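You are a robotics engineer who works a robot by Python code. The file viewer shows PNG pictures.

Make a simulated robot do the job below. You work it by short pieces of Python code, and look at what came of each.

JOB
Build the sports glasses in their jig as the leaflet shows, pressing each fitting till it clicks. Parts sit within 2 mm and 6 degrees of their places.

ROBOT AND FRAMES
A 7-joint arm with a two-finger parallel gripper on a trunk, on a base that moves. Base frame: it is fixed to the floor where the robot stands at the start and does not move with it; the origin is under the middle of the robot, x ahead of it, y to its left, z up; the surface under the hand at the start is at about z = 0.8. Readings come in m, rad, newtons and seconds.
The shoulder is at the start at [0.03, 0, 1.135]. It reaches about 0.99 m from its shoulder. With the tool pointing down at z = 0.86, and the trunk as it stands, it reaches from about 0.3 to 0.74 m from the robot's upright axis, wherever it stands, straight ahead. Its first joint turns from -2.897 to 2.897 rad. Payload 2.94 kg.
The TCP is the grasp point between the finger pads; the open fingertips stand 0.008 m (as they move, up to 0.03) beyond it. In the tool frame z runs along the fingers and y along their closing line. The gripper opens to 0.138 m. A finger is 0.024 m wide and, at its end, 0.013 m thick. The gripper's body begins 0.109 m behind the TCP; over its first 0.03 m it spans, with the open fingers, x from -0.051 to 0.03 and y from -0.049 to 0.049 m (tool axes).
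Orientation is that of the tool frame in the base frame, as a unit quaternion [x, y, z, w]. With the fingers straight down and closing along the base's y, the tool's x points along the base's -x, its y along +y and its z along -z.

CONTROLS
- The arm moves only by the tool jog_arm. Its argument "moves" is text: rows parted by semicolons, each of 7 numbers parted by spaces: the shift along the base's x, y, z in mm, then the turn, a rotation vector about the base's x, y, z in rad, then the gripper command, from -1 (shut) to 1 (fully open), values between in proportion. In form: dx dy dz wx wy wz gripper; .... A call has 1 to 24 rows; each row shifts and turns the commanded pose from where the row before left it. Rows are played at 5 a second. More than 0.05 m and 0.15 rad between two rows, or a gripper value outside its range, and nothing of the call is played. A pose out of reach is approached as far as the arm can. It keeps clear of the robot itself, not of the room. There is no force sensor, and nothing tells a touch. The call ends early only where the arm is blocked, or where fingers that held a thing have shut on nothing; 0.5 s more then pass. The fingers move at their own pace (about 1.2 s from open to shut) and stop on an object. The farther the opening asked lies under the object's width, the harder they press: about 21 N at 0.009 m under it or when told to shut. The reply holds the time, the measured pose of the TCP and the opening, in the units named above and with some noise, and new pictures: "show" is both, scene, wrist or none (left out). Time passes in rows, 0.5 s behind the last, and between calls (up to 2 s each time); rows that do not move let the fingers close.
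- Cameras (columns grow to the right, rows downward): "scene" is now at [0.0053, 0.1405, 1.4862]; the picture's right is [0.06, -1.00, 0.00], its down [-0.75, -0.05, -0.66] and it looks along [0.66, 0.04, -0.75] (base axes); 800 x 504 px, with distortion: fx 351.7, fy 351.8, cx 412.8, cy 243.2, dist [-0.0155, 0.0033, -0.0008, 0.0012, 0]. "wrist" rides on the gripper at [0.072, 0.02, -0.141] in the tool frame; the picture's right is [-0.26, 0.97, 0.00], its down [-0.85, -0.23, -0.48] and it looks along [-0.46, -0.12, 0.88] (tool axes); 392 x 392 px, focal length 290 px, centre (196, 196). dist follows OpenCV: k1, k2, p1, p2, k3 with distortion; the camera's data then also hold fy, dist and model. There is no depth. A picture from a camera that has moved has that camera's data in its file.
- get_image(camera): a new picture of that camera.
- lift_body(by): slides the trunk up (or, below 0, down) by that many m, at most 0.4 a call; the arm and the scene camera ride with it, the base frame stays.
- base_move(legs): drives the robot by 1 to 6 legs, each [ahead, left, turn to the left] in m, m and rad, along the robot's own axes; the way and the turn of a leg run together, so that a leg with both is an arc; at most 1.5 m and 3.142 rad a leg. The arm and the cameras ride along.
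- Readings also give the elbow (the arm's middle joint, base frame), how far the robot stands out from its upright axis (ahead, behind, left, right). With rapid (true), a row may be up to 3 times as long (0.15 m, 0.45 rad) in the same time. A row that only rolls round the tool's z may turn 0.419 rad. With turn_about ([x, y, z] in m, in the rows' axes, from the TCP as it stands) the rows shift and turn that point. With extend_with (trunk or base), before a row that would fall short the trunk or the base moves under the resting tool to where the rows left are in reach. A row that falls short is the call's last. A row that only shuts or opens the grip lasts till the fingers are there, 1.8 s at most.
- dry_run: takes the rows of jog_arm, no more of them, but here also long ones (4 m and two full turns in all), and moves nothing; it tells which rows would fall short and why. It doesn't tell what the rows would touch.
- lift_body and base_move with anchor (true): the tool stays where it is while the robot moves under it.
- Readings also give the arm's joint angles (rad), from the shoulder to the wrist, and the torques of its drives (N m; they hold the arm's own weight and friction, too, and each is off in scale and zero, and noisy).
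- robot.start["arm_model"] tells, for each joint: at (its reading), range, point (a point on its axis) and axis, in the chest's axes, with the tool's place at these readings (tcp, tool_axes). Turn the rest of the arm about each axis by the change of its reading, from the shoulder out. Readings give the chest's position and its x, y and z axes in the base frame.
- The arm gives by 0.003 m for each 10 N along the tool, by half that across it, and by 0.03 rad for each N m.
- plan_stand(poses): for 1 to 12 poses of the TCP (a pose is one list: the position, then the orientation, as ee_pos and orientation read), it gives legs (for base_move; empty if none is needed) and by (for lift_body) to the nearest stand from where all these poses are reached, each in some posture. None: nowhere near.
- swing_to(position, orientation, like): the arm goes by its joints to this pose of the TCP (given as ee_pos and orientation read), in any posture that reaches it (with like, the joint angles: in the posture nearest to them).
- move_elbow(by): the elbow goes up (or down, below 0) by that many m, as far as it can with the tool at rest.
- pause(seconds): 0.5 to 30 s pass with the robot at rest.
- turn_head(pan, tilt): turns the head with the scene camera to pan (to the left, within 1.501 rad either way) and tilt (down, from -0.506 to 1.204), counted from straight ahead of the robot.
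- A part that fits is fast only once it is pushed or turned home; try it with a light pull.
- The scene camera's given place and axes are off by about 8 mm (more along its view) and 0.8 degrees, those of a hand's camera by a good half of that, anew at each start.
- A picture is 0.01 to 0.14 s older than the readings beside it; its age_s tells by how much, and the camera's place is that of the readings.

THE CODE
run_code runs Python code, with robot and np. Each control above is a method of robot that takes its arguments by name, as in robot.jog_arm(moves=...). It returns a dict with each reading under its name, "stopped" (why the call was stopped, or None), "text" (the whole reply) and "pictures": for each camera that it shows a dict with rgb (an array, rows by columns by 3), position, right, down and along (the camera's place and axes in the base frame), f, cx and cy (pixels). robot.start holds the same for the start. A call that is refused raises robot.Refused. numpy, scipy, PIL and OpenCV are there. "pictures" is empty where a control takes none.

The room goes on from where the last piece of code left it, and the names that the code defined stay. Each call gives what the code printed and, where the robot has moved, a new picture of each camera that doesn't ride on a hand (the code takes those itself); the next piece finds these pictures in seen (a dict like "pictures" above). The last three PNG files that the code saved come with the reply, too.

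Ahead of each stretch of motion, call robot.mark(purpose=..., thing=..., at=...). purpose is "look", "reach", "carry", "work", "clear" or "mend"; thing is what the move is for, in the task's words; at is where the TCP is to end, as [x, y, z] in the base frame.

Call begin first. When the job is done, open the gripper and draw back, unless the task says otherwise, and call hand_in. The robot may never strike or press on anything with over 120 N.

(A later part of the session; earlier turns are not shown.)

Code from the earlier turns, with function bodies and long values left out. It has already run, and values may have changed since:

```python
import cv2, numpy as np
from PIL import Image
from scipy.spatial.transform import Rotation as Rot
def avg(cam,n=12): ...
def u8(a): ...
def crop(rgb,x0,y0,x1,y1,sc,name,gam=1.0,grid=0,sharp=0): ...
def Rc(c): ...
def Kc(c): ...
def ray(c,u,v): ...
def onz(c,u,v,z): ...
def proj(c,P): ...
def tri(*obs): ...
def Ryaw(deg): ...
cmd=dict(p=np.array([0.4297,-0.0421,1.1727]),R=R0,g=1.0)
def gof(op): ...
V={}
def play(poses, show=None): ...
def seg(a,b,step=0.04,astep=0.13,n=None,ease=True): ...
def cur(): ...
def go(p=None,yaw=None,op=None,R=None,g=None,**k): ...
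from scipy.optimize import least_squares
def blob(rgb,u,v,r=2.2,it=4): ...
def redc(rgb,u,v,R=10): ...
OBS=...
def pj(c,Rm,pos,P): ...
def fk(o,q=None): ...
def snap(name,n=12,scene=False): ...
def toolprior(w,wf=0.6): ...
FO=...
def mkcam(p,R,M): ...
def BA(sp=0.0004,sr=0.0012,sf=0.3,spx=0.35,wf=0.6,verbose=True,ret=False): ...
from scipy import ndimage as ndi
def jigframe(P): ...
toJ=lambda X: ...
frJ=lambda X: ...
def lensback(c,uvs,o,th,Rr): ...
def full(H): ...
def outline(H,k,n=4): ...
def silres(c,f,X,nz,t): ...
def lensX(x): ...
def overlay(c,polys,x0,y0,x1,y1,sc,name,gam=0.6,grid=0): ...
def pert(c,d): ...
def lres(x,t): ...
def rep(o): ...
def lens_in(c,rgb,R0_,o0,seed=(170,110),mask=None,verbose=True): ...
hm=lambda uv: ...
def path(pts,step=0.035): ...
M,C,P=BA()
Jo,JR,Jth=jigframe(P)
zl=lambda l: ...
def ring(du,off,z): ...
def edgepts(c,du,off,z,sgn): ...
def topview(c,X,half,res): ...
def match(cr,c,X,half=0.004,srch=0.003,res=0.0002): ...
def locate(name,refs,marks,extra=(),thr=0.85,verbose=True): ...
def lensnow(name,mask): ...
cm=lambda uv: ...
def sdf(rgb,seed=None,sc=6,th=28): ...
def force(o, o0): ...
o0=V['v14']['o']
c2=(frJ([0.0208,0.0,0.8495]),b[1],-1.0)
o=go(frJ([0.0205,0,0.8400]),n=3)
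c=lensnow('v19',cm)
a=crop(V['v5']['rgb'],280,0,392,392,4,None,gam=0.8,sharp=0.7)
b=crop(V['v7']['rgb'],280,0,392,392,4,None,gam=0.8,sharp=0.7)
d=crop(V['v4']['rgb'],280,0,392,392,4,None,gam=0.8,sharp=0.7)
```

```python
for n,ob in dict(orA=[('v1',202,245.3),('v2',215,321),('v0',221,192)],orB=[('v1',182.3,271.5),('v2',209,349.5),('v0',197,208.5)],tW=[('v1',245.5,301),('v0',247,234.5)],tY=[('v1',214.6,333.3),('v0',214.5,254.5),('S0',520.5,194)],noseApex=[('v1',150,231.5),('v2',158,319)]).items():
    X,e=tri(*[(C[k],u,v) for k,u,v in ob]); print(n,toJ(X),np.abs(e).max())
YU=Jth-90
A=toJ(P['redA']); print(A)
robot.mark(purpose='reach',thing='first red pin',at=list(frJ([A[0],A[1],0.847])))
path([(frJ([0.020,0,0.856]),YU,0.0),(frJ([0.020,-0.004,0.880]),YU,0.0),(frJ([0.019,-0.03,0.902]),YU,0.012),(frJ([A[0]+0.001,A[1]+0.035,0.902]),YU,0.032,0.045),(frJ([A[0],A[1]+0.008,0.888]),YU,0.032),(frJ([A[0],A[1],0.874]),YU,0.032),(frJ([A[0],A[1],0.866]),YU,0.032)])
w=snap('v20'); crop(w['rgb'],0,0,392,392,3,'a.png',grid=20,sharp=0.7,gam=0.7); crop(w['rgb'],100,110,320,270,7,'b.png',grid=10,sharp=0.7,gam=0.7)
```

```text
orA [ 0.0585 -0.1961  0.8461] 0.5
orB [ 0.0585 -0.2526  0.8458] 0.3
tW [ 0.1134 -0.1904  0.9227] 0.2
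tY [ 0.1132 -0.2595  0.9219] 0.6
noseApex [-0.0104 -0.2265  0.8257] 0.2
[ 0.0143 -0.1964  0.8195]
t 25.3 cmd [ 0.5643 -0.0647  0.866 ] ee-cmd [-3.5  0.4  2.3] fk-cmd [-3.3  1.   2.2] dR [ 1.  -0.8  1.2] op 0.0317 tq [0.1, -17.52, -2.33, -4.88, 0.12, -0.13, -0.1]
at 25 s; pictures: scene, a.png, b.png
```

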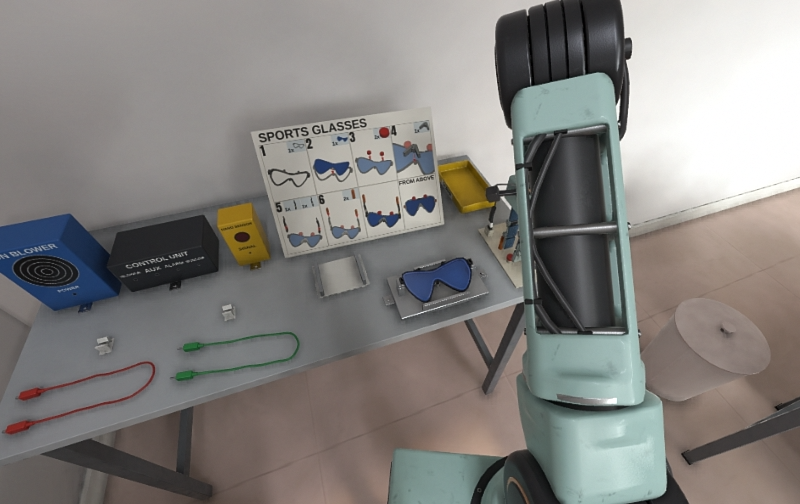

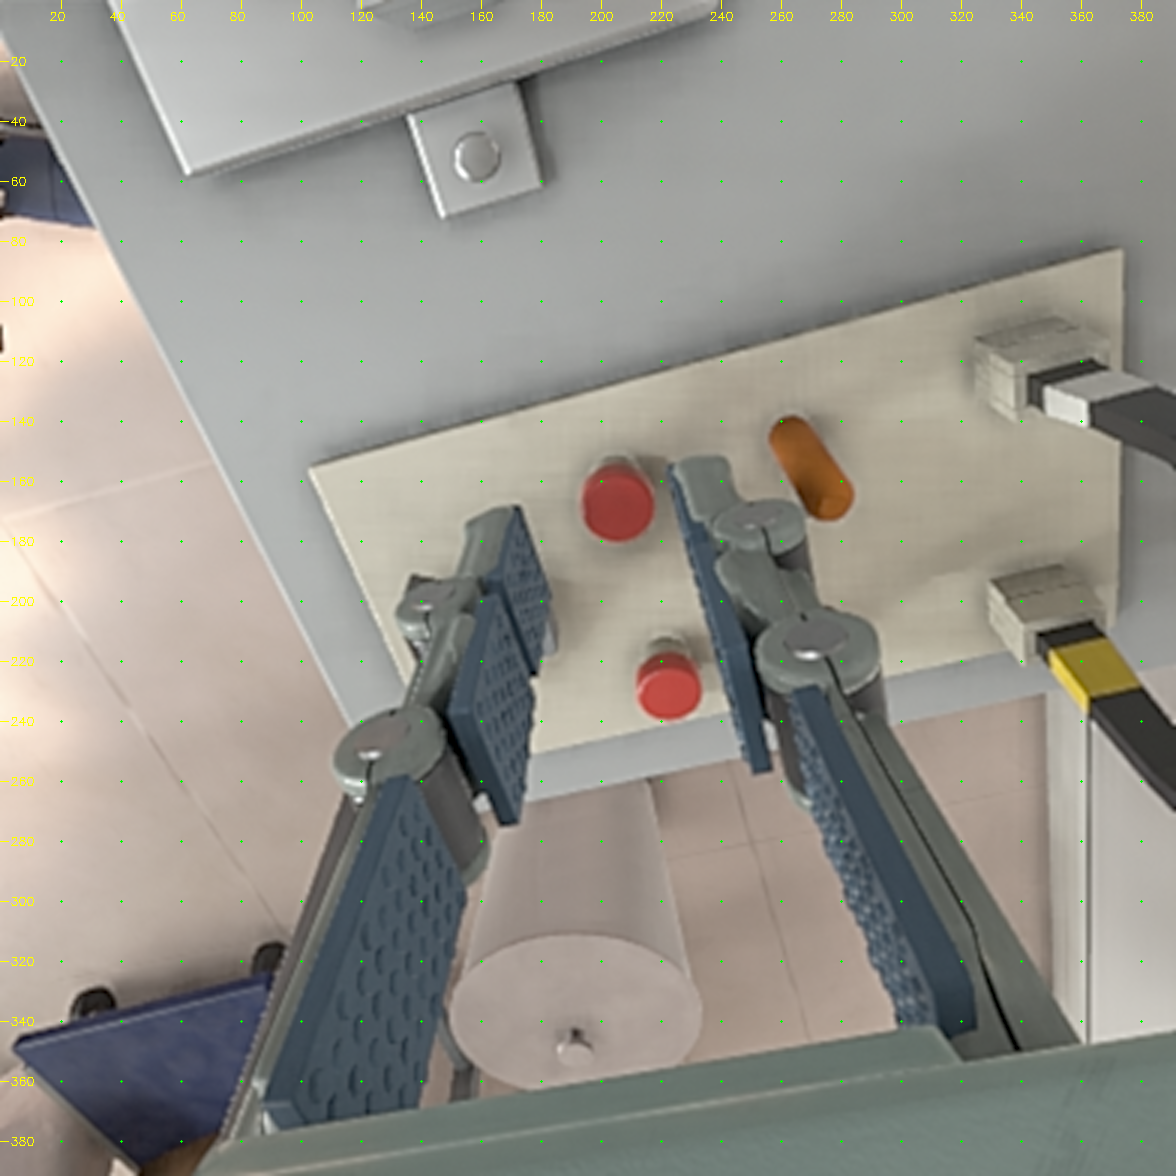

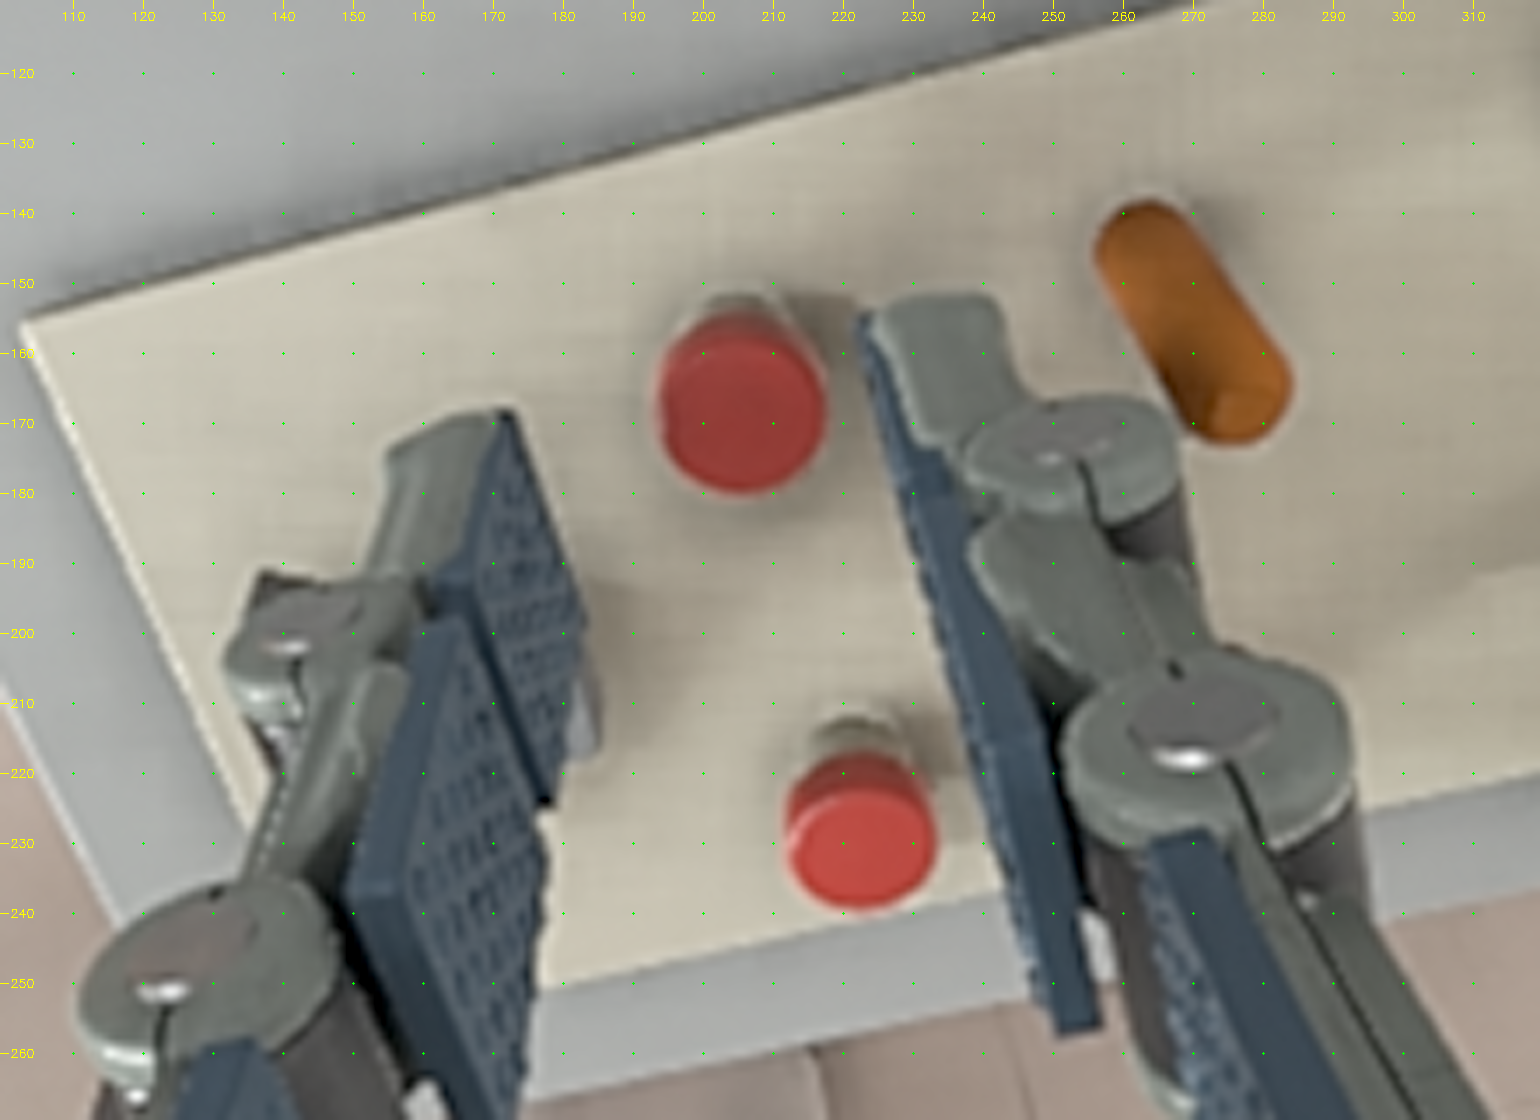

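```python
w=V['v20']
OBS['redA']['v20']=redc(w['rgb'],205.5,167,16); OBS['redB']['v20']=redc(w['rgb'],222.5,228,15); OBS['tNL']['v20']=(102,155.7); OBS['tFL']['v20']=(373.7,82.3); OBS['pNR']['v20']=(62,57.7)
FO[0.0317]=[(1,-1,0,173,168),(-1,-1,0,183.5,199),(1,1,0,221.7,154.5),(1,-1,1,166,193),(-1,-1,1,178.7,224.5)]
M,C2,P=BA(); C.update(C2); Jo,JR,Jth=jigframe(P)
from scipy.spatial import ConvexHull
def contour(score,seed,sc=6,win=45):
    x0,y0=max(0,int(seed[0])-win),max(0,int(seed[1])-win)
    a=cv2.resize(score[y0:y0+2*win,x0:x0+2*win].astype(np.float32),None,fx=sc,fy=sc,interpolation=cv2.INTER_CUBIC)
    lab,_=ndi.label(a>0); k=lab[int((seed[1]-y0)*sc),int((seed[0]-x0)*sc)]; assert k>0
    cn=max(cv2.findContours((lab==k).astype(np.uint8),cv2.RETR_EXTERNAL,cv2.CHAIN_APPROX_NONE)[0],key=len)[::3,0]
    return (cn+.5)/sc-.5+[x0,y0]
def redcont(rgb,seed):
    s=rgb[...,0]-rgb[...,1]; x,y=int(seed[0]),int(seed[1]); lv=np.median(s[y-3:y+4,x-3:x+4])
    return contour(s-0.42*lv,seed)
def hulld(uv,pts):
    E=ConvexHull(uv).equations; return (pts@E[:,:2].T+E[:,2]).max(1)
an=np.linspace(0,2*np.pi,48,endpoint=False)
def cyl(o,r,h,R=np.eye(3)): return o+np.vstack([np.c_[r*np.cos(an),r*np.sin(an),0*an+z] for z in (-h/2,h/2)])@R.T
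for n in ('redA','redB'):
    cs={k:redcont(C[k]['rgb'],OBS[n][k]) for k in OBS[n] if k not in('S0','v0')}
    f=lambda x: np.concatenate([hulld(proj(C[k],cyl(x[:3],x[3],x[4])),cs[k]) for k in cs])
    s=least_squares(f,np.r_[P[n],0.008,0.008],x_scale=1e-3); print(n,toJ(s.x[:3]),s.x[3:],s.fun.std())
c=C['v20']; print('tcp',toJ(c['tp']))
```

```text
cost 203.1 dof 196 mount [ 0.008  -0.0021 -0.0027 -0.0064 -0.0024  0.0058 -0.1083] sd [0.0004 0.0002 0.0015 0.0013 0.0014 0.0009 0.2907] 
 finger w,L,dy,dyb [0.0116 0.0317 0.0004 0.0018] ztip [0.0082 0.0225 0.0281 0.0295 0.0291] rms 0.5364902118868328
S0 [-0.1 -6.3 -5.5 -0.6  0.2  2.5]
v0 [-0.1 -0.1 -0.2 -0.4  0.8 -0.3]
v1 [ 0.   0.2 -0.   0.4  0.4  0.5]
v2 [ 0.4  0.2  0.3  0.1 -0.8 -0.7]
v20 [ 0.1 -0.3 -0.1  0.  -0.3 -0.5]
v3 [-0.4  0.3  0.2 -1.   1.1  0.4]
v4 [ 0.2 -0.3  0.2 -0.8 -0.4  0.6]
v5 [ 0.   0.1 -0.   0.1 -0.   0.1]
v8 [-0.2 -0.1 -0.3  0.4 -0.1 -0.1]
nose [0.4725 0.1095 0.8272] {'v0': (0.8, 0.6)}
pinL [0.5005 0.1547 0.8316] {'v8': (0.6, 0.2)}
pinR [0.5248 0.0996 0.8316] {}
hinL [0.4494 0.1886 0.8549] {}
hinR [0.5149 0.0386 0.8549] {}
pFL [0.4853 0.2286 0.8101] {'v3': (-1.3, 0.0)}
pNL [0.3809 0.183  0.8104] {'S0': (0.3, 0.6)}
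pFR [0.568  0.0382 0.8106] {'v2': (-0.6, -0.3)}
pNR [ 0.464  -0.0076  0.8098] {'v3': (-0.9, 0.5)}
apex [0.483  0.1137 0.8215] {'v8': (-0.7, -1.1)}
tNL [ 0.4861 -0.0732  0.8019] {'v1': (-0.8, 0.4), 'v3': (-0.3, 0.7)}
tFL [0.6695 0.0059 0.8024] {}
redA [ 0.5643 -0.0647  0.8193] {}
redB [ 0.5864 -0.1156  0.8193] {}
sNL [0.4221 0.376  0.8067] {}
sFL [0.5091 0.4145 0.809 ] {}
tab [0.4151 0.2228 0.8031] {}
barL [0.5065 0.1681 0.8279] {}
nbarL [0.402  0.1394 0.8323] {}
redA [ 0.0141 -0.1963  0.8202] [0.0089 0.0052] 0.26877221216354547
redB [ 0.0139 -0.252   0.8203] [0.0087 0.0051] 0.22837617701329696
tcp [ 0.0115 -0.1945  0.868 ]
at 25 s; pictures: none, as the robot has not moved
```

```python
CT=mkcam(np.zeros(3),Rot.identity(),M)
def capfit(c,seed,z=None,mask=None,R=np.eye(3),r=0.00885,h=0.0052):
    cn=redcont(c['rgb'],seed)
    if mask is not None: cn=cn[mask(cn)]
    X0=onz(c,*seed,z)
    s=least_squares(lambda x: hulld(proj(c,cyl(np.r_[x[:2],z],r,h,R)),cn)+x[2]*1000,np.r_[X0[:2],0],x_scale=1e-3,loss='soft_l1',f_scale=0.3)
    return np.r_[s.x[:2],z],round(s.x[2]*1000,2),round(s.fun.std(),2)
go(frJ([0.0143,-0.1965,0.8462]),yaw=YU,step=0.006)
snap('v21'); c=locate('v21',['v20'],['tNL','tFL','pNR',frJ([0.0,-0.1165,0.806])])
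X=capfit(c,proj(c,P['redA'])[0],0.8202); print(toJ(X[0]),X[1:],'tcp',toJ(c['tp']))
crop(c['rgb'],100,110,320,270,6,'b.png',grid=10,sharp=0.7,gam=0.7)
```

```text
t 26.5 cmd [ 0.5643 -0.0648  0.8462] ee-cmd [-1.6  1.2 -0. ] fk-cmd [-1.3  0.6 -0.9] dR [ 1.  -1.5  1.2] op 0.0317 tq [0.74, -18.34, -2.64, -4.72, 0.19, -0.06, -0.09]
v21 corr [ 0.  -0.4 -0.2 -0.1 -0.1 -0.1] tcp-cmd(J) [-1.2  1.3 -0.8] [('tNL', 0.99, [-0.1, -0.1]), ('pNR', 0.99, [0.1, -0.1]), ('x', 0.92, [-0.0, 0.3])]
[ 0.0143 -0.1963  0.8202] (np.float64(0.04), np.float64(0.58)) tcp [ 0.0131 -0.1952  0.8454]
at 27 s; pictures: scene, b.png
```

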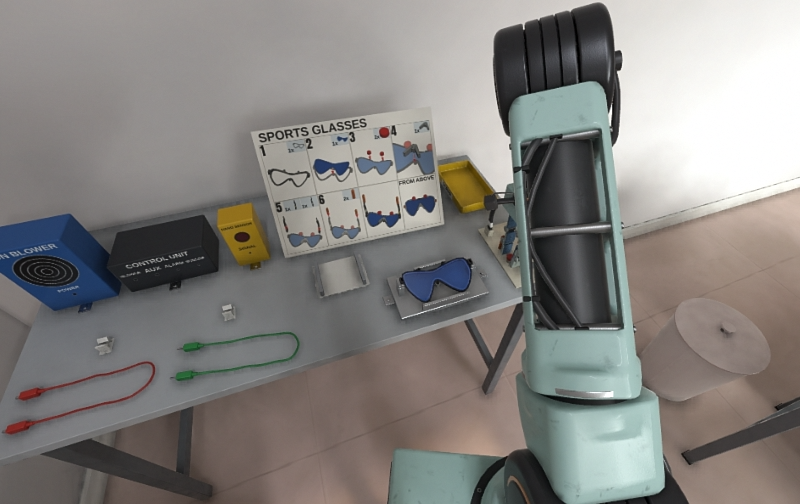

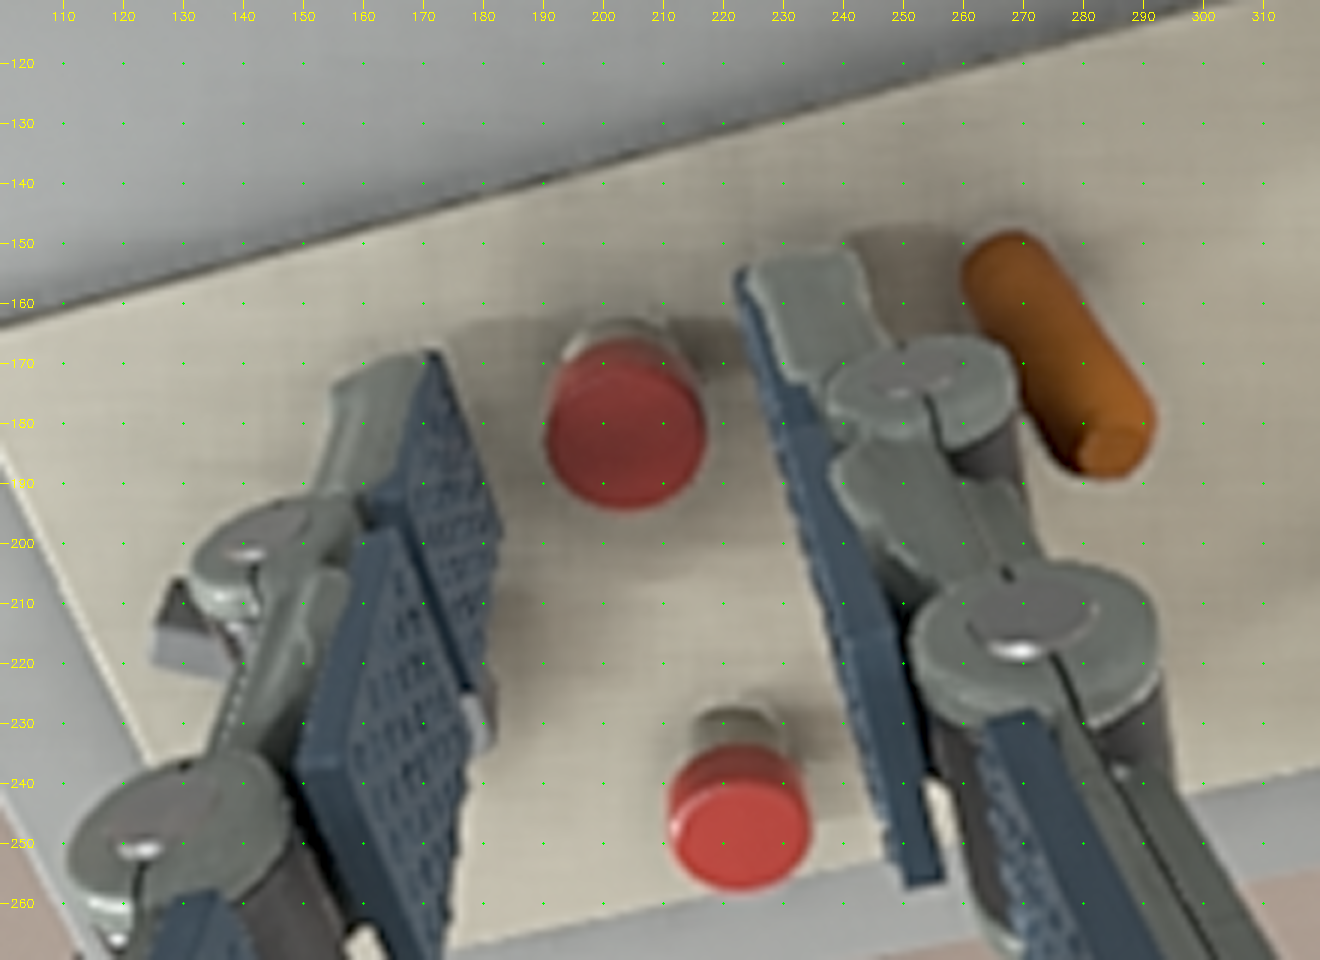

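```python
a=cur(); b=(frJ([0.0148,-0.1967,0.8464]),a[1],gof(0.022)); d=(b[0],a[1],gof(0.006))
play(seg(a,b,n=2)+seg(b,d,n=3))
snap('v22'); c=locate('v22',['v20','v21'],['tNL','tFL','pNR',frJ([0.0,-0.1165,0.806])])
X=capfit(c,proj(c,P['redA'])[0],0.8202); print(toJ(X[0]),X[1:],'tcp',toJ(c['tp']),'in tool',c['tR'].inv().apply(X[0]-c['tp']))
overlay(c,[cyl(X[0],0.00885,0.0052)[:48],cyl(X[0],0.00885,0.0052)[48:]],150,135,250,225,12,'b.png',grid=10)
```

```text
t 28.5 cmd [ 0.5649 -0.0648  0.8464] ee-cmd [ 0.3  1.4 -0. ] fk-cmd [-1.4 -0.3 -0.1] dR [-0.3 -0.4  0.3] op 0.0176 tq [0.08, -17.84, -2.66, -4.99, 0.09, -0.07, -0.07]
v22 corr [ 0.   0.1 -0.   0.  -0.  -0. ] tcp-cmd(J) [-0.7  1.  -0.3] [('tNL', 0.98, [-0.0, -0.1]), ('pNR', 0.99, [-0.0, 0.0]), ('x', 0.94, [0.0, -0.0])]
[ 0.0143 -0.196   0.8202] (np.float64(0.38), np.float64(1.46)) tcp [ 0.0141 -0.1957  0.8461] in tool [-0.0003  0.0001  0.0259]
at 29 s; pictures: scene, b.png
```

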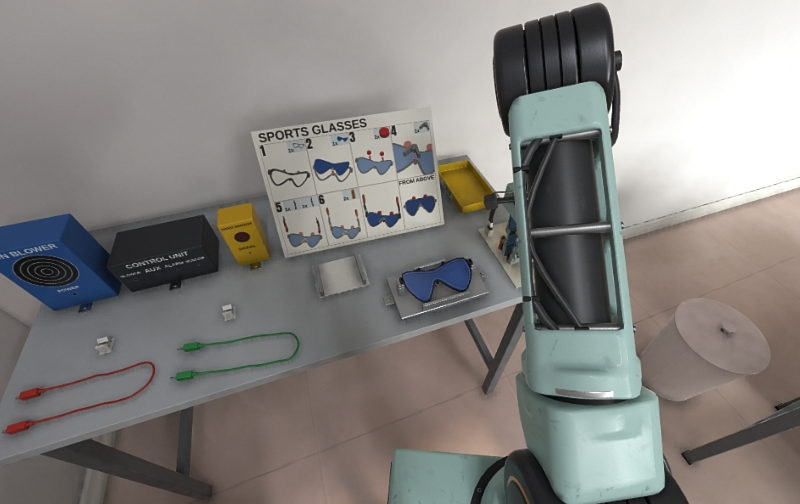

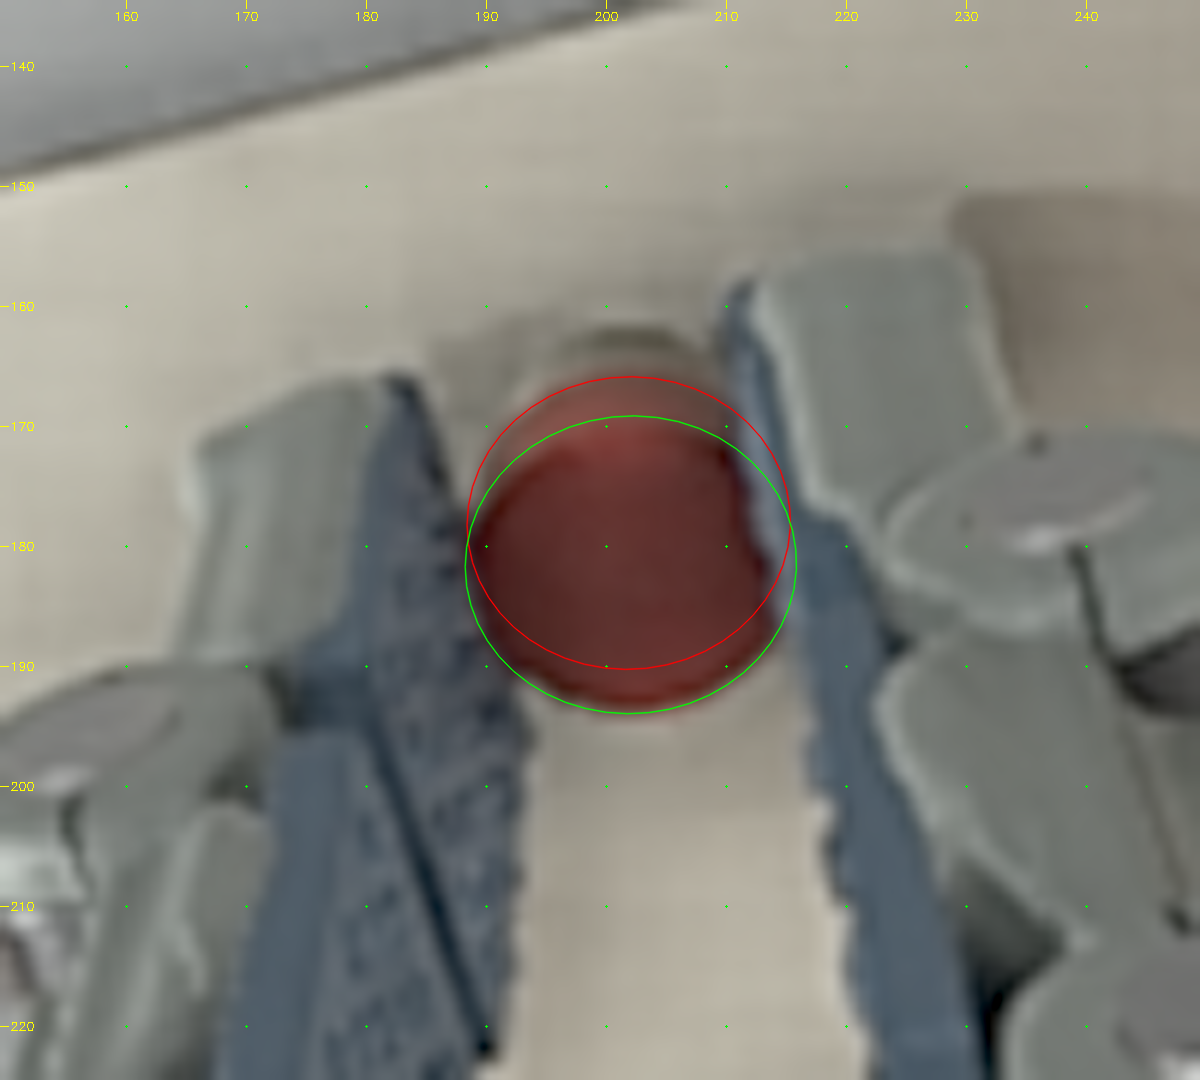

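```python
H=toJ(P['pinR']); print(H)
robot.mark(purpose='carry',thing='first red pin',at=list(frJ([H[0],H[1],0.861])))
s0=toJ(cmd['p'])
path([(frJ(s0+[0,0,0.016]),None,None,0.006),(frJ(s0+[0,0.004,0.045]),None,None),(frJ(s0+[0.002,0.03,0.066]),None,None),(frJ([H[0]-0.004,H[1]-0.028,0.912]),None,None,0.04),(frJ([H[0],H[1]-0.005,0.899]),None,None),(frJ([H[0],H[1],0.886]),None,None),(frJ([H[0],H[1],0.879]),None,None),(frJ([H[0],H[1],0.877]),None,None)])
w=snap('v23',scene=True); c=locate('v23',['v14','v2'],['pinL','pinR','nose','barL','nbarL'])
capT=np.array([-0.0004,0.0001,0.0259])
print('cap',toJ(c['tp']+c['tR'].apply(capT)))
hmk=lambda cn: cn[:,0]<209.5
print(capfit(dict(CT,rgb=c['rgb']),(202,180),0.0259,mask=hmk),capfit(dict(CT,rgb=V['v22']['rgb']),(202,180),0.0259,mask=hmk))
overlay(c,[P['pinR'],P['pinL'],P['nose']],100,50,280,230,7,'a.png',grid=10)
crop(w['scene']['rgb'],400,220,490,300,10,'b.png',gam=0.7,sharp=1)
```

```text
[ 0.0439 -0.03    0.8316]
t 31.2 cmd [0.5248 0.0996 0.877 ] ee-cmd [ 0.4  0.2 -0.3] fk-cmd [-0.2  1.1 -0.7] dR [ 0.2 -0.1  0.9] op 0.0176 tq [0.09, -16.48, -2.24, -4.55, 0.13, -0.07, -0.05]
v23 corr [ 0.4  0.1  0.3  0.1 -0.1  0. ] tcp-cmd(J) [ 0.8  0.9 -0.2] [('pinL', 0.94, [-0.9, 0.4]), ('nose', 0.96, [0.1, 0.3]), ('barL', 0.85, [1.9, -1.1])]
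cap [ 0.0449 -0.0295  0.8509]
(array([-0.0003,  0.0014,  0.0259]), np.float64(-0.88), np.float64(0.53)) (array([-0.0005,  0.0011,  0.0259]), np.float64(-0.7), np.float64(0.66))
at 31 s; pictures: scene, a.png, b.png
```

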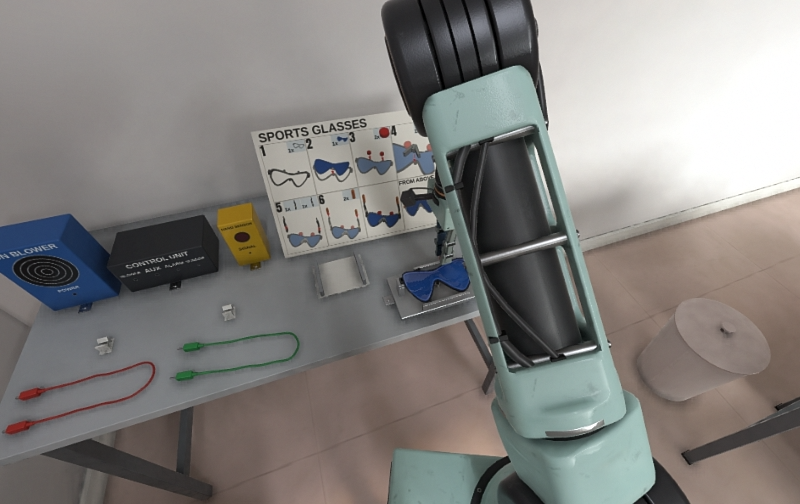

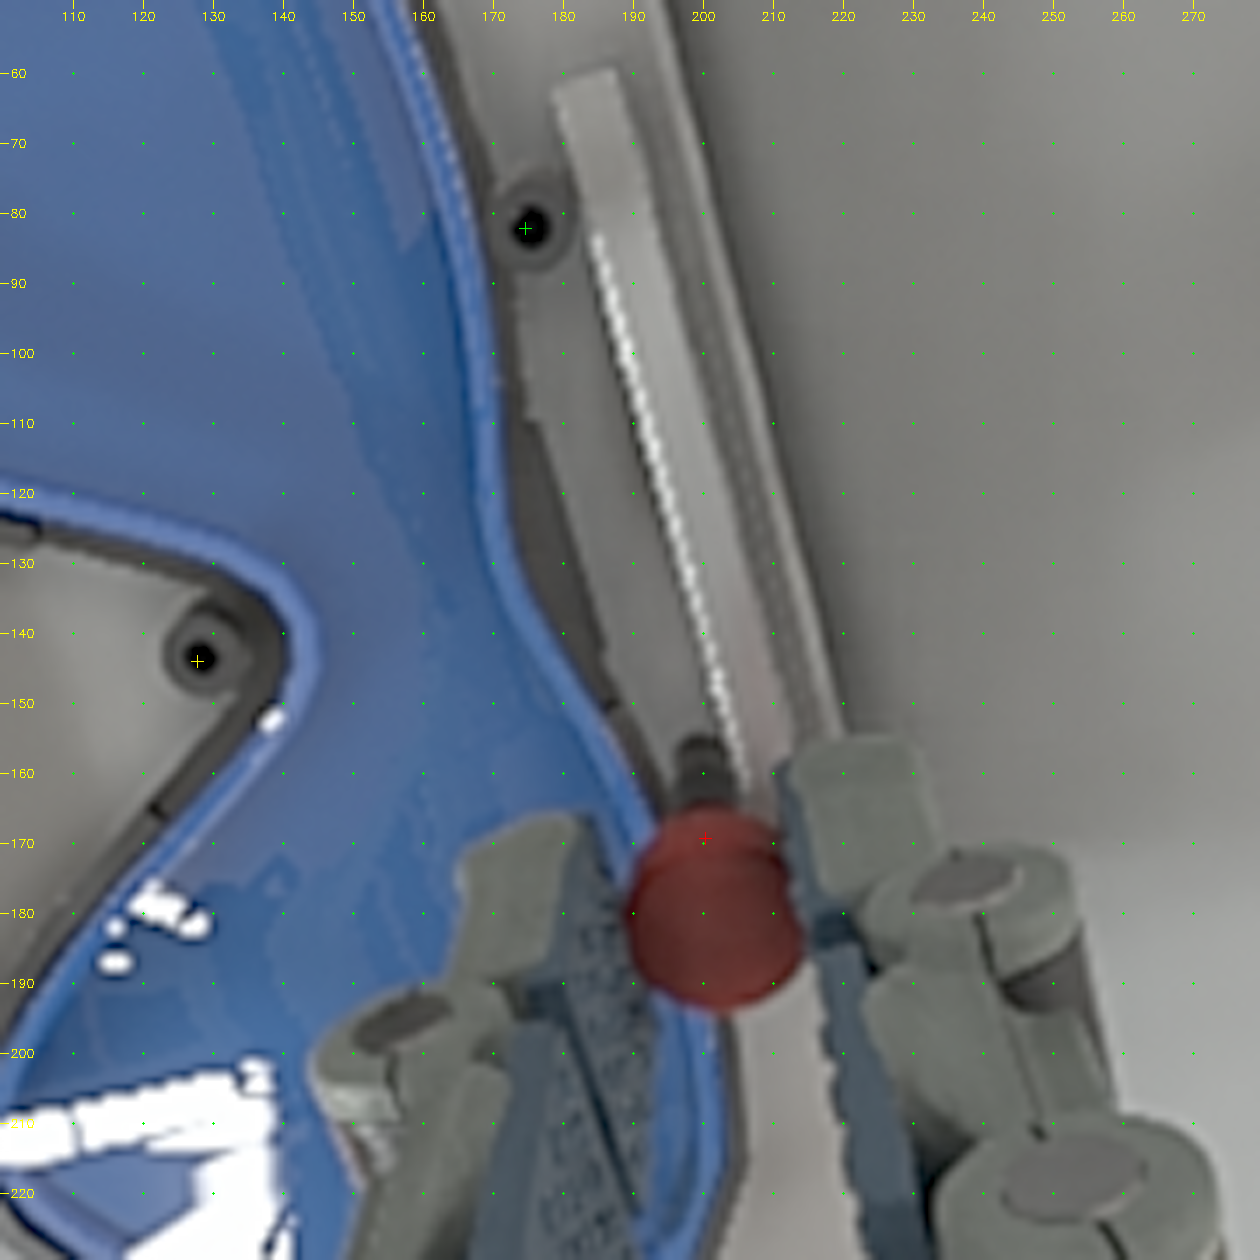

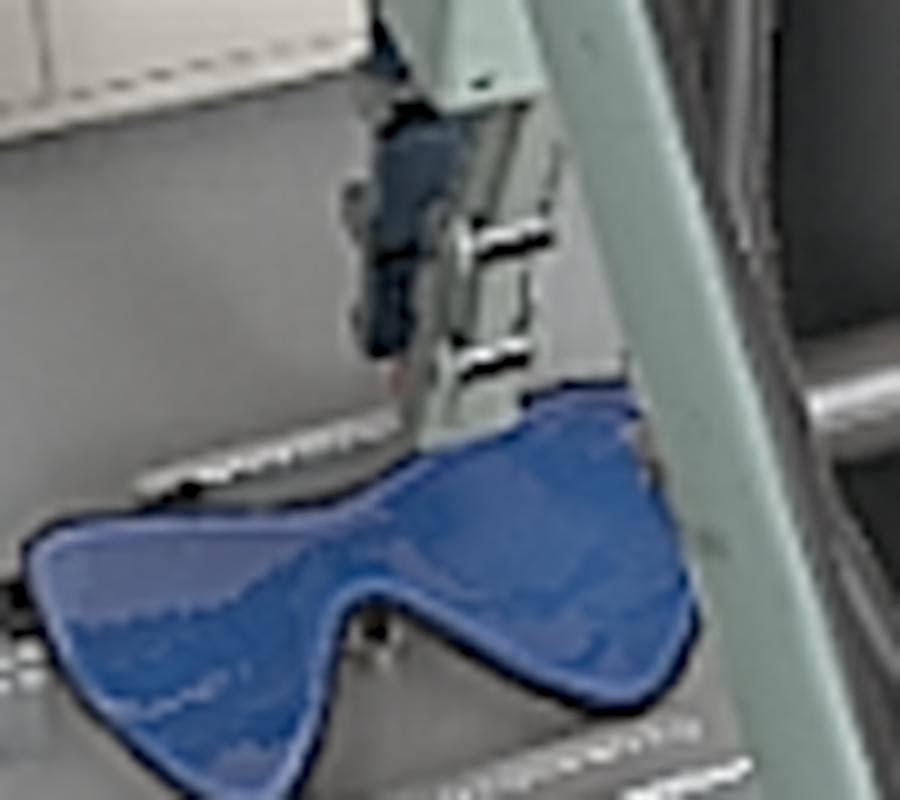

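```python
def hole(c,n,r=3.6):
    uv=proj(c,P[n])[0]; return tuple(float(x) for x in blob(c['rgb'],*uv,r=r,it=6))
for k,ns in dict(v8=['pinL'],v9=['pinL'],v13=['pinL','nose'],v14=['pinL','nose','pinR'],v16=['pinL','pinR'],v23=['pinL','nose']).items():
    for n in ns: OBS[n][k]=hole(C[k],n,r=3.6 if n=='pinL' or k=='v23' else 3.0)
OBS['barL'].update(v23=(187.6,59.2),v14=(241.3,104.7),v16=(250.2,105),v13=(248.7,100),v9=(245.3,99))
OBS['nbarL'].update(v9=(72,123),v13=(66,124.7),v16=(62.7,128))
M,C2,P=BA(); C.update(C2); Jo,JR,Jth=jigframe(P); CT=mkcam(np.zeros(3),Rot.identity(),M)
for n in ('nose','pinL','pinR','hinL','hinR'): print(n,toJ(P[n]))
c=C['v23']; print('cap',toJ(c['tp']+c['tR'].apply(capT)))
overlay(dict(CT,rgb=c['rgb']),[cyl(capT,0.00885,0.0052)[:48],cyl(capT,0.00885,0.0052)[48:]],170,145,235,205,16,'b.png',grid=10)
```

```text
cost 223.9 dof 232 mount [ 0.008  -0.0021 -0.0026 -0.0067 -0.0022  0.0058 -0.0437] sd [0.0004 0.0002 0.0015 0.0012 0.0014 0.0009 0.2814] 
 finger w,L,dy,dyb [0.0116 0.0316 0.0004 0.0018] ztip [0.0082 0.0225 0.0281 0.0295 0.0291] rms 0.5365993547240854
S0 [-0.1 -6.4 -5.6 -0.7  0.1  2.7]
v0 [-0.1 -0.1 -0.2 -0.5  0.7 -0.3]
v1 [ 0.1  0.2 -0.1  0.3  0.4  0.5]
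v13 [-0.7  0.  -0.2 -0.  -0.  -0.3]
v14 [-0.2  0.   0.   0.  -0.  -0.4]
v16 [ 0.2  0.1  0.3 -0.   0.1  0.6]
v2 [ 0.5  0.1  0.3  0.2 -0.7 -0.5]
v20 [ 0.2 -0.3 -0.1 -0.  -0.4 -0.5]
v23 [ 0.1 -0.1  0.1 -0.1  0.   0.1]
v3 [-0.4  0.3  0.2 -1.   1.1  0.5]
v4 [ 0.2 -0.3  0.2 -0.7 -0.4  0.7]
v5 [ 0.1  0.  -0.1  0.1 -0.1  0.2]
v8 [-0.1 -0.2 -0.4  0.4 -0.1  0.3]
v9 [-0.2  0.3 -0.   0.1 -0.1 -0.8]
nose [0.4727 0.1095 0.8272] {'v0': (0.9, 0.6)}
pinL [0.5007 0.1546 0.8314] {}
pinR [0.5249 0.0995 0.8314] {}
hinL [0.4495 0.1885 0.8548] {}
hinR [0.5151 0.0386 0.8548] {}
pFL [0.4854 0.2285 0.81  ] {'v3': (-1.3, 0.0)}
pNL [0.3811 0.1829 0.8103] {'S0': (0.3, 0.6)}
pFR [0.5682 0.0381 0.8105] {'v2': (-0.6, -0.3)}
pNR [ 0.4641 -0.0077  0.8098] {'v3': (-0.9, 0.5)}
apex [0.4831 0.1136 0.8214] {'v8': (-0.8, -1.2)}
tNL [ 0.4862 -0.0732  0.8019] {'v1': (-0.8, 0.4), 'v3': (-0.3, 0.7)}
tFL [0.6696 0.0059 0.8024] {}
redA [ 0.5645 -0.0648  0.8193] {}
redB [ 0.5866 -0.1156  0.8193] {}
sNL [0.4222 0.376  0.8066] {}
sFL [0.5091 0.4145 0.8089] {}
tab [0.4152 0.2227 0.8031] {}
barL [0.5066 0.1681 0.828 ] {}
nbarL [0.402  0.1387 0.8314] {'v8': (0.4, 0.6), 'v9': (-0.1, -0.6)}
nose [0.     0.0001 0.8272]
pinL [0.0437 0.0301 0.8314]
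pinR [ 0.0438 -0.03    0.8314]
hinL [0.0105 0.0817 0.8548]
hinR [ 0.0104 -0.0819  0.8548]
cap [ 0.0444 -0.0295  0.8508]
at 31 s; pictures: b.png
```

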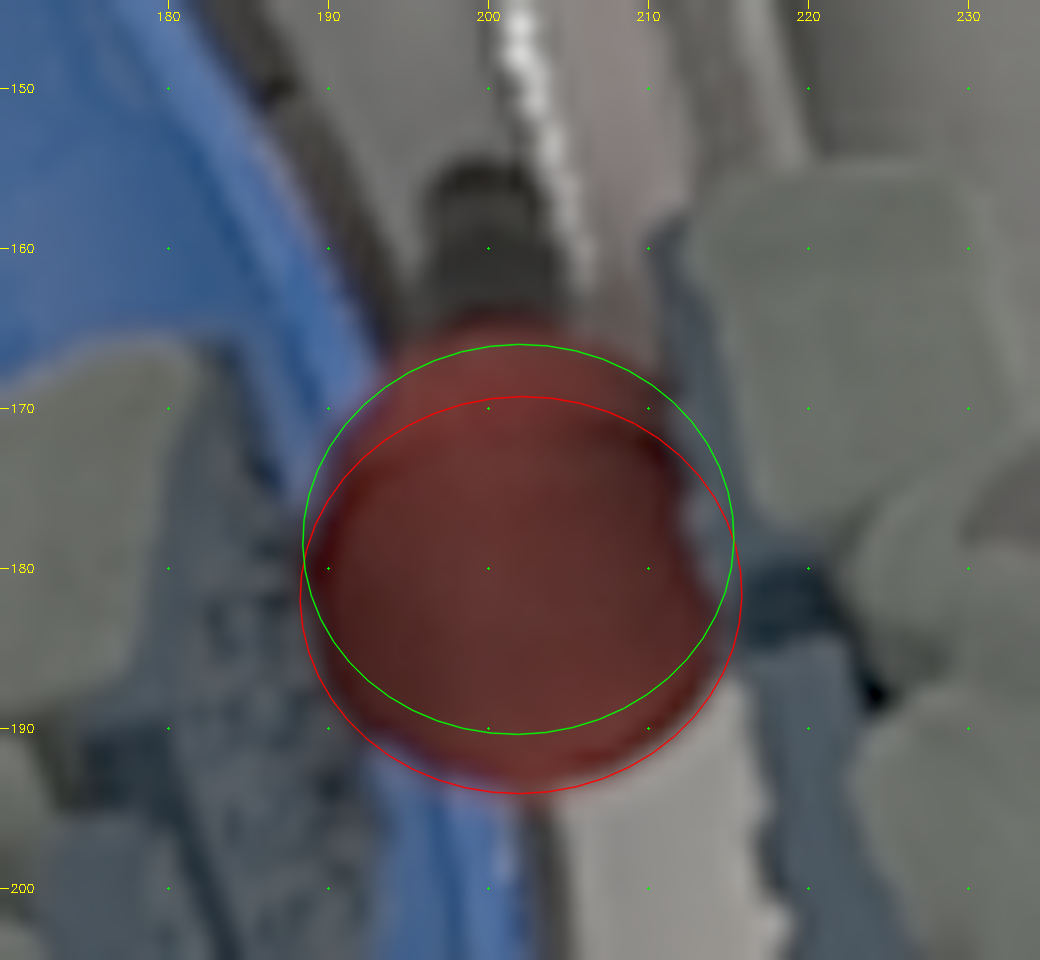

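```python
capT=np.array([-0.0003,0.0,0.0259])
def loc2(name,holes,refs=(),marks=()):
    w=snap(name); p,R=toolprior(w); c=mkcam(p,R,M); c['rgb']=w['rgb']
    return locate(name,refs,marks,extra=[(n,hole(c,n)) for n in holes])
def held(c,T): return toJ(c['tp']+c['tR'].apply(T))
o0=V['v23']['o']
o=go(frJ([0.0437,-0.0300,0.870]),step=0.0025)
c=loc2('v24',['pinL','nose'],['v23'],['barL']); print('cap',held(c,capT),force(o,o0))
```

```text
t 32.2 cmd [0.5247 0.0995 0.87  ] ee-cmd [ 0.4 -0.5  0.7] fk-cmd [-1.   1.4  0.3] dR [-0.  -0.6  2.2] op 0.0176 tq [-0.13, -16.62, -2.63, -4.57, 0.08, -0.04, -0.07]
v24 corr [ 0.2  0.2  0.2  0.1 -0.   0.1] tcp-cmd(J) [-0.   1.4  0.3] [('barL', 0.97, [0.1, -0.4]), ('pinL', 1.0, [-0.1, 0.2]), ('nose', 1.0, [0.1, 0.2])]
cap [ 0.0437 -0.0289  0.8444] [ 0.2  0.1 -0.6]
at 32 s; pictures: scene
```

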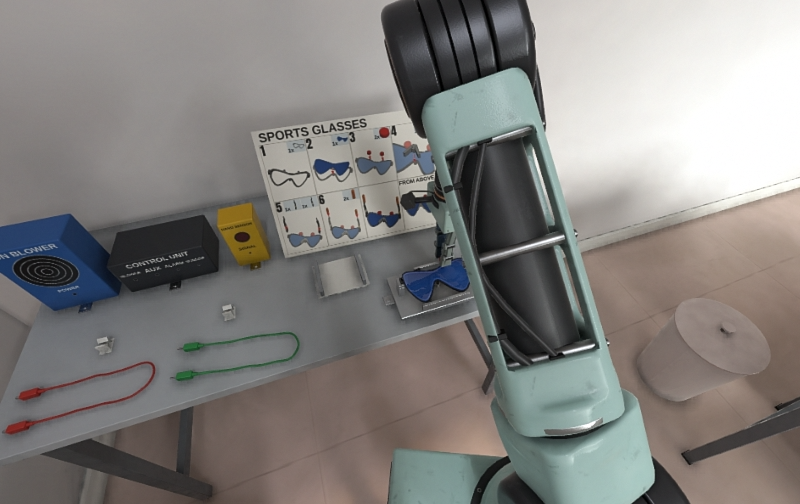

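```python
o=go(frJ([0.0438,-0.0305,0.867]),n=2)
c=loc2('v25',['pinL','nose'],['v23'],['barL']); print('cap',held(c,capT),force(o,o0))
```

```text
t 32.7 cmd [0.525 0.099 0.867] ee-cmd [-0.1  1.3  0.7] fk-cmd [0.8 1.5 1. ] dR [ 1.7 -1.4  2.3] op 0.0176 tq [0.46, -16.69, -2.35, -4.97, 0.13, -0.03, -0.07]
v25 corr [-0.4 -0.7 -0.1 -0.1  0.   0.2] tcp-cmd(J) [0.2 0.9 0.8] [('barL', 0.99, [-0.1, 0.3]), ('pinL', 1.0, [-0.1, -0.0]), ('nose', 1.0, [0.1, -0.1])]
cap [ 0.044  -0.0299  0.8419] [-0.4  0.4 -0.3]
at 33 s; pictures: scene
```

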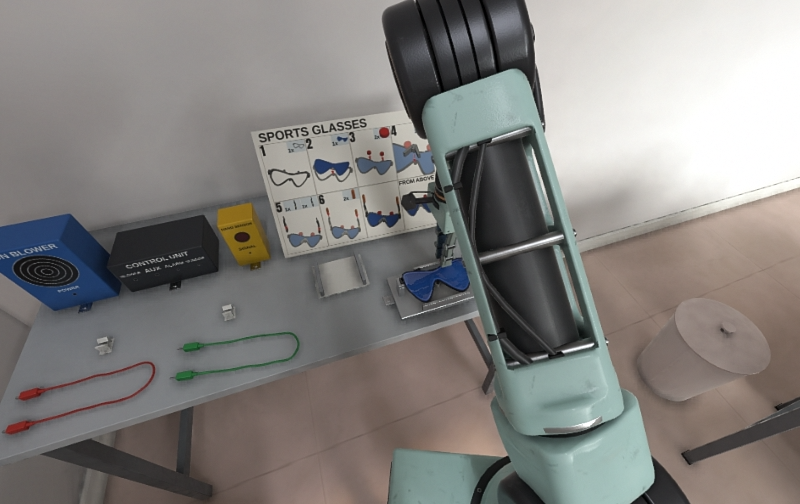

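```python
robot.mark(purpose='work',thing='first red pin',at=list(frJ([0.0438,-0.030,0.860])))
o=go(frJ([0.0438,-0.0302,0.8605]),n=4)
c=loc2('v26',['pinL','nose'],['v23'],['barL']); print('cap',held(c,capT),force(o,o0))
def capview(ks,name='b.png',box=(160,140,245,215),sc=8):
    Image.fromarray(np.hstack([overlay(dict(CT,rgb=V[k]['rgb']),[cyl(capT,0.00885,0.0052)[:48],cyl(capT,0.00885,0.0052)[48:]],*box,sc,None) for k in ks])).save(name)
capview(['v25','v26'])
```

```text
t 34.0 cmd [0.5249 0.0993 0.8605] ee-cmd [-0.6  1.   1.3] fk-cmd [0.1 1.4 2.2] dR [ 1.5 -3.3  1.7] op 0.0176 tq [0.65, -15.28, -2.93, -4.81, -0.03, -0.49, -0.02]
v26 corr [-0.7 -0.3  0.2 -0.   0.2  0.2] tcp-cmd(J) [-0.2  1.4  2. ] [('barL', 0.96, [0.1, -0.1]), ('pinL', 1.0, [-0.2, 0.0]), ('nose', 1.0, [-0.1, 0.1])]
cap [ 0.0437 -0.0291  0.8366] [-1.5  1.8  3. ]
at 34 s; pictures: scene, b.png
```

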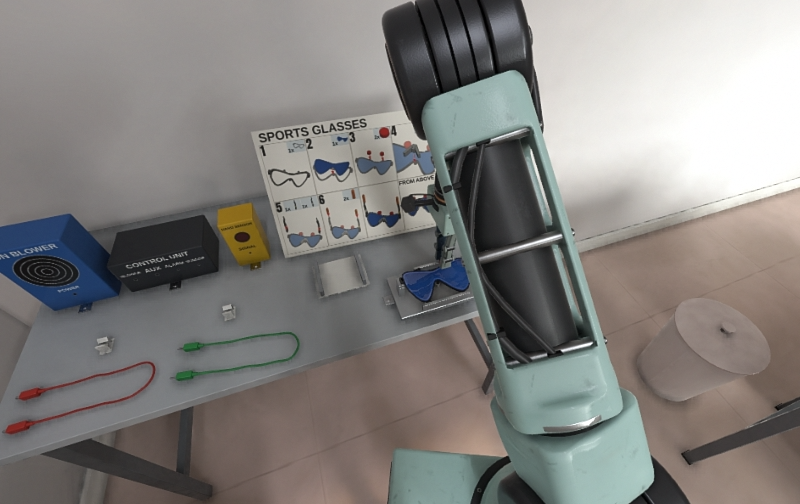

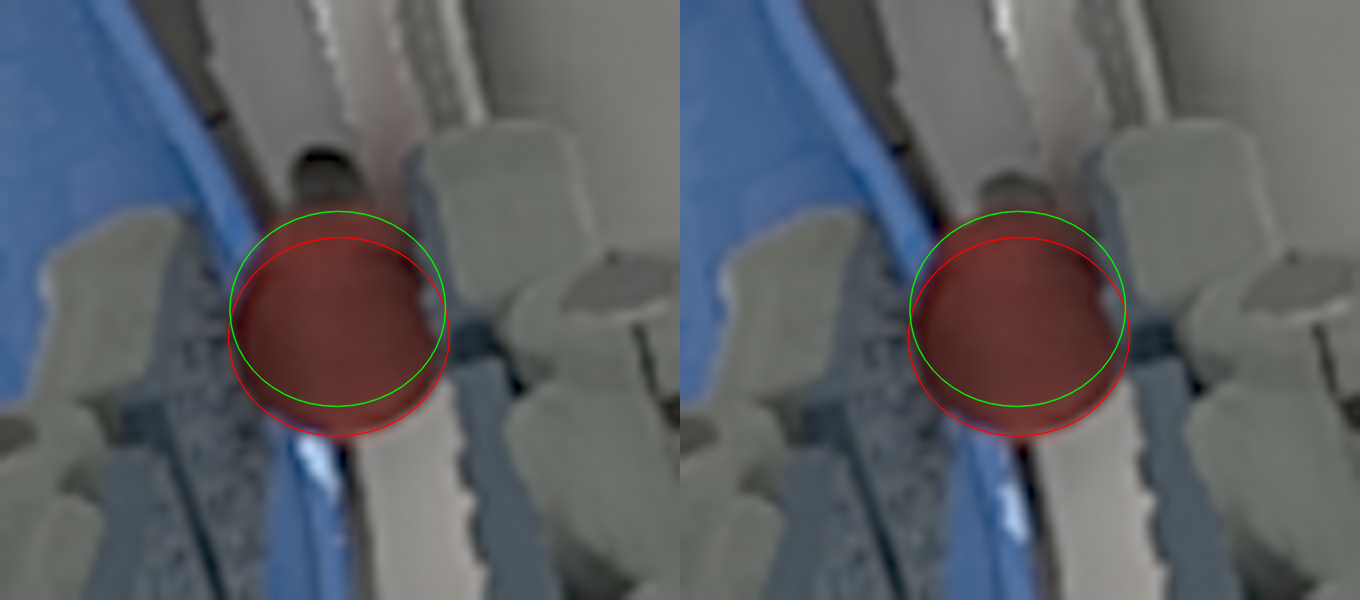

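```python
o=go(frJ([0.0438,-0.0300,0.8565]),n=3)
c=loc2('v27',['pinL','nose'],['v23'],['barL']); print('cap',held(c,capT),force(o,o0))
capview(['v26','v27'])
```

```text
t 34.6 cmd [0.5248 0.0995 0.8565] ee-cmd [-0.6  0.8  5.1] fk-cmd [-1.   0.9  5.1] dR [ 0.9 -4.2  2.4] op 0.0176 tq [0.73, -11.16, -1.43, -3.37, 0.21, -0.66, -0.07]
v27 corr [-0.1 -0.2  0.3 -0.   0.1  0.1] tcp-cmd(J) [-0.3  1.2  5.3] [('barL', 0.95, [0.1, -0.1]), ('pinL', 1.0, [-0.0, 0.0]), ('nose', 1.0, [-0.1, 0.2])]
cap [ 0.0436 -0.0291  0.8359] [-2.9  1.6 12.5]
at 35 s; pictures: scene, b.png
```

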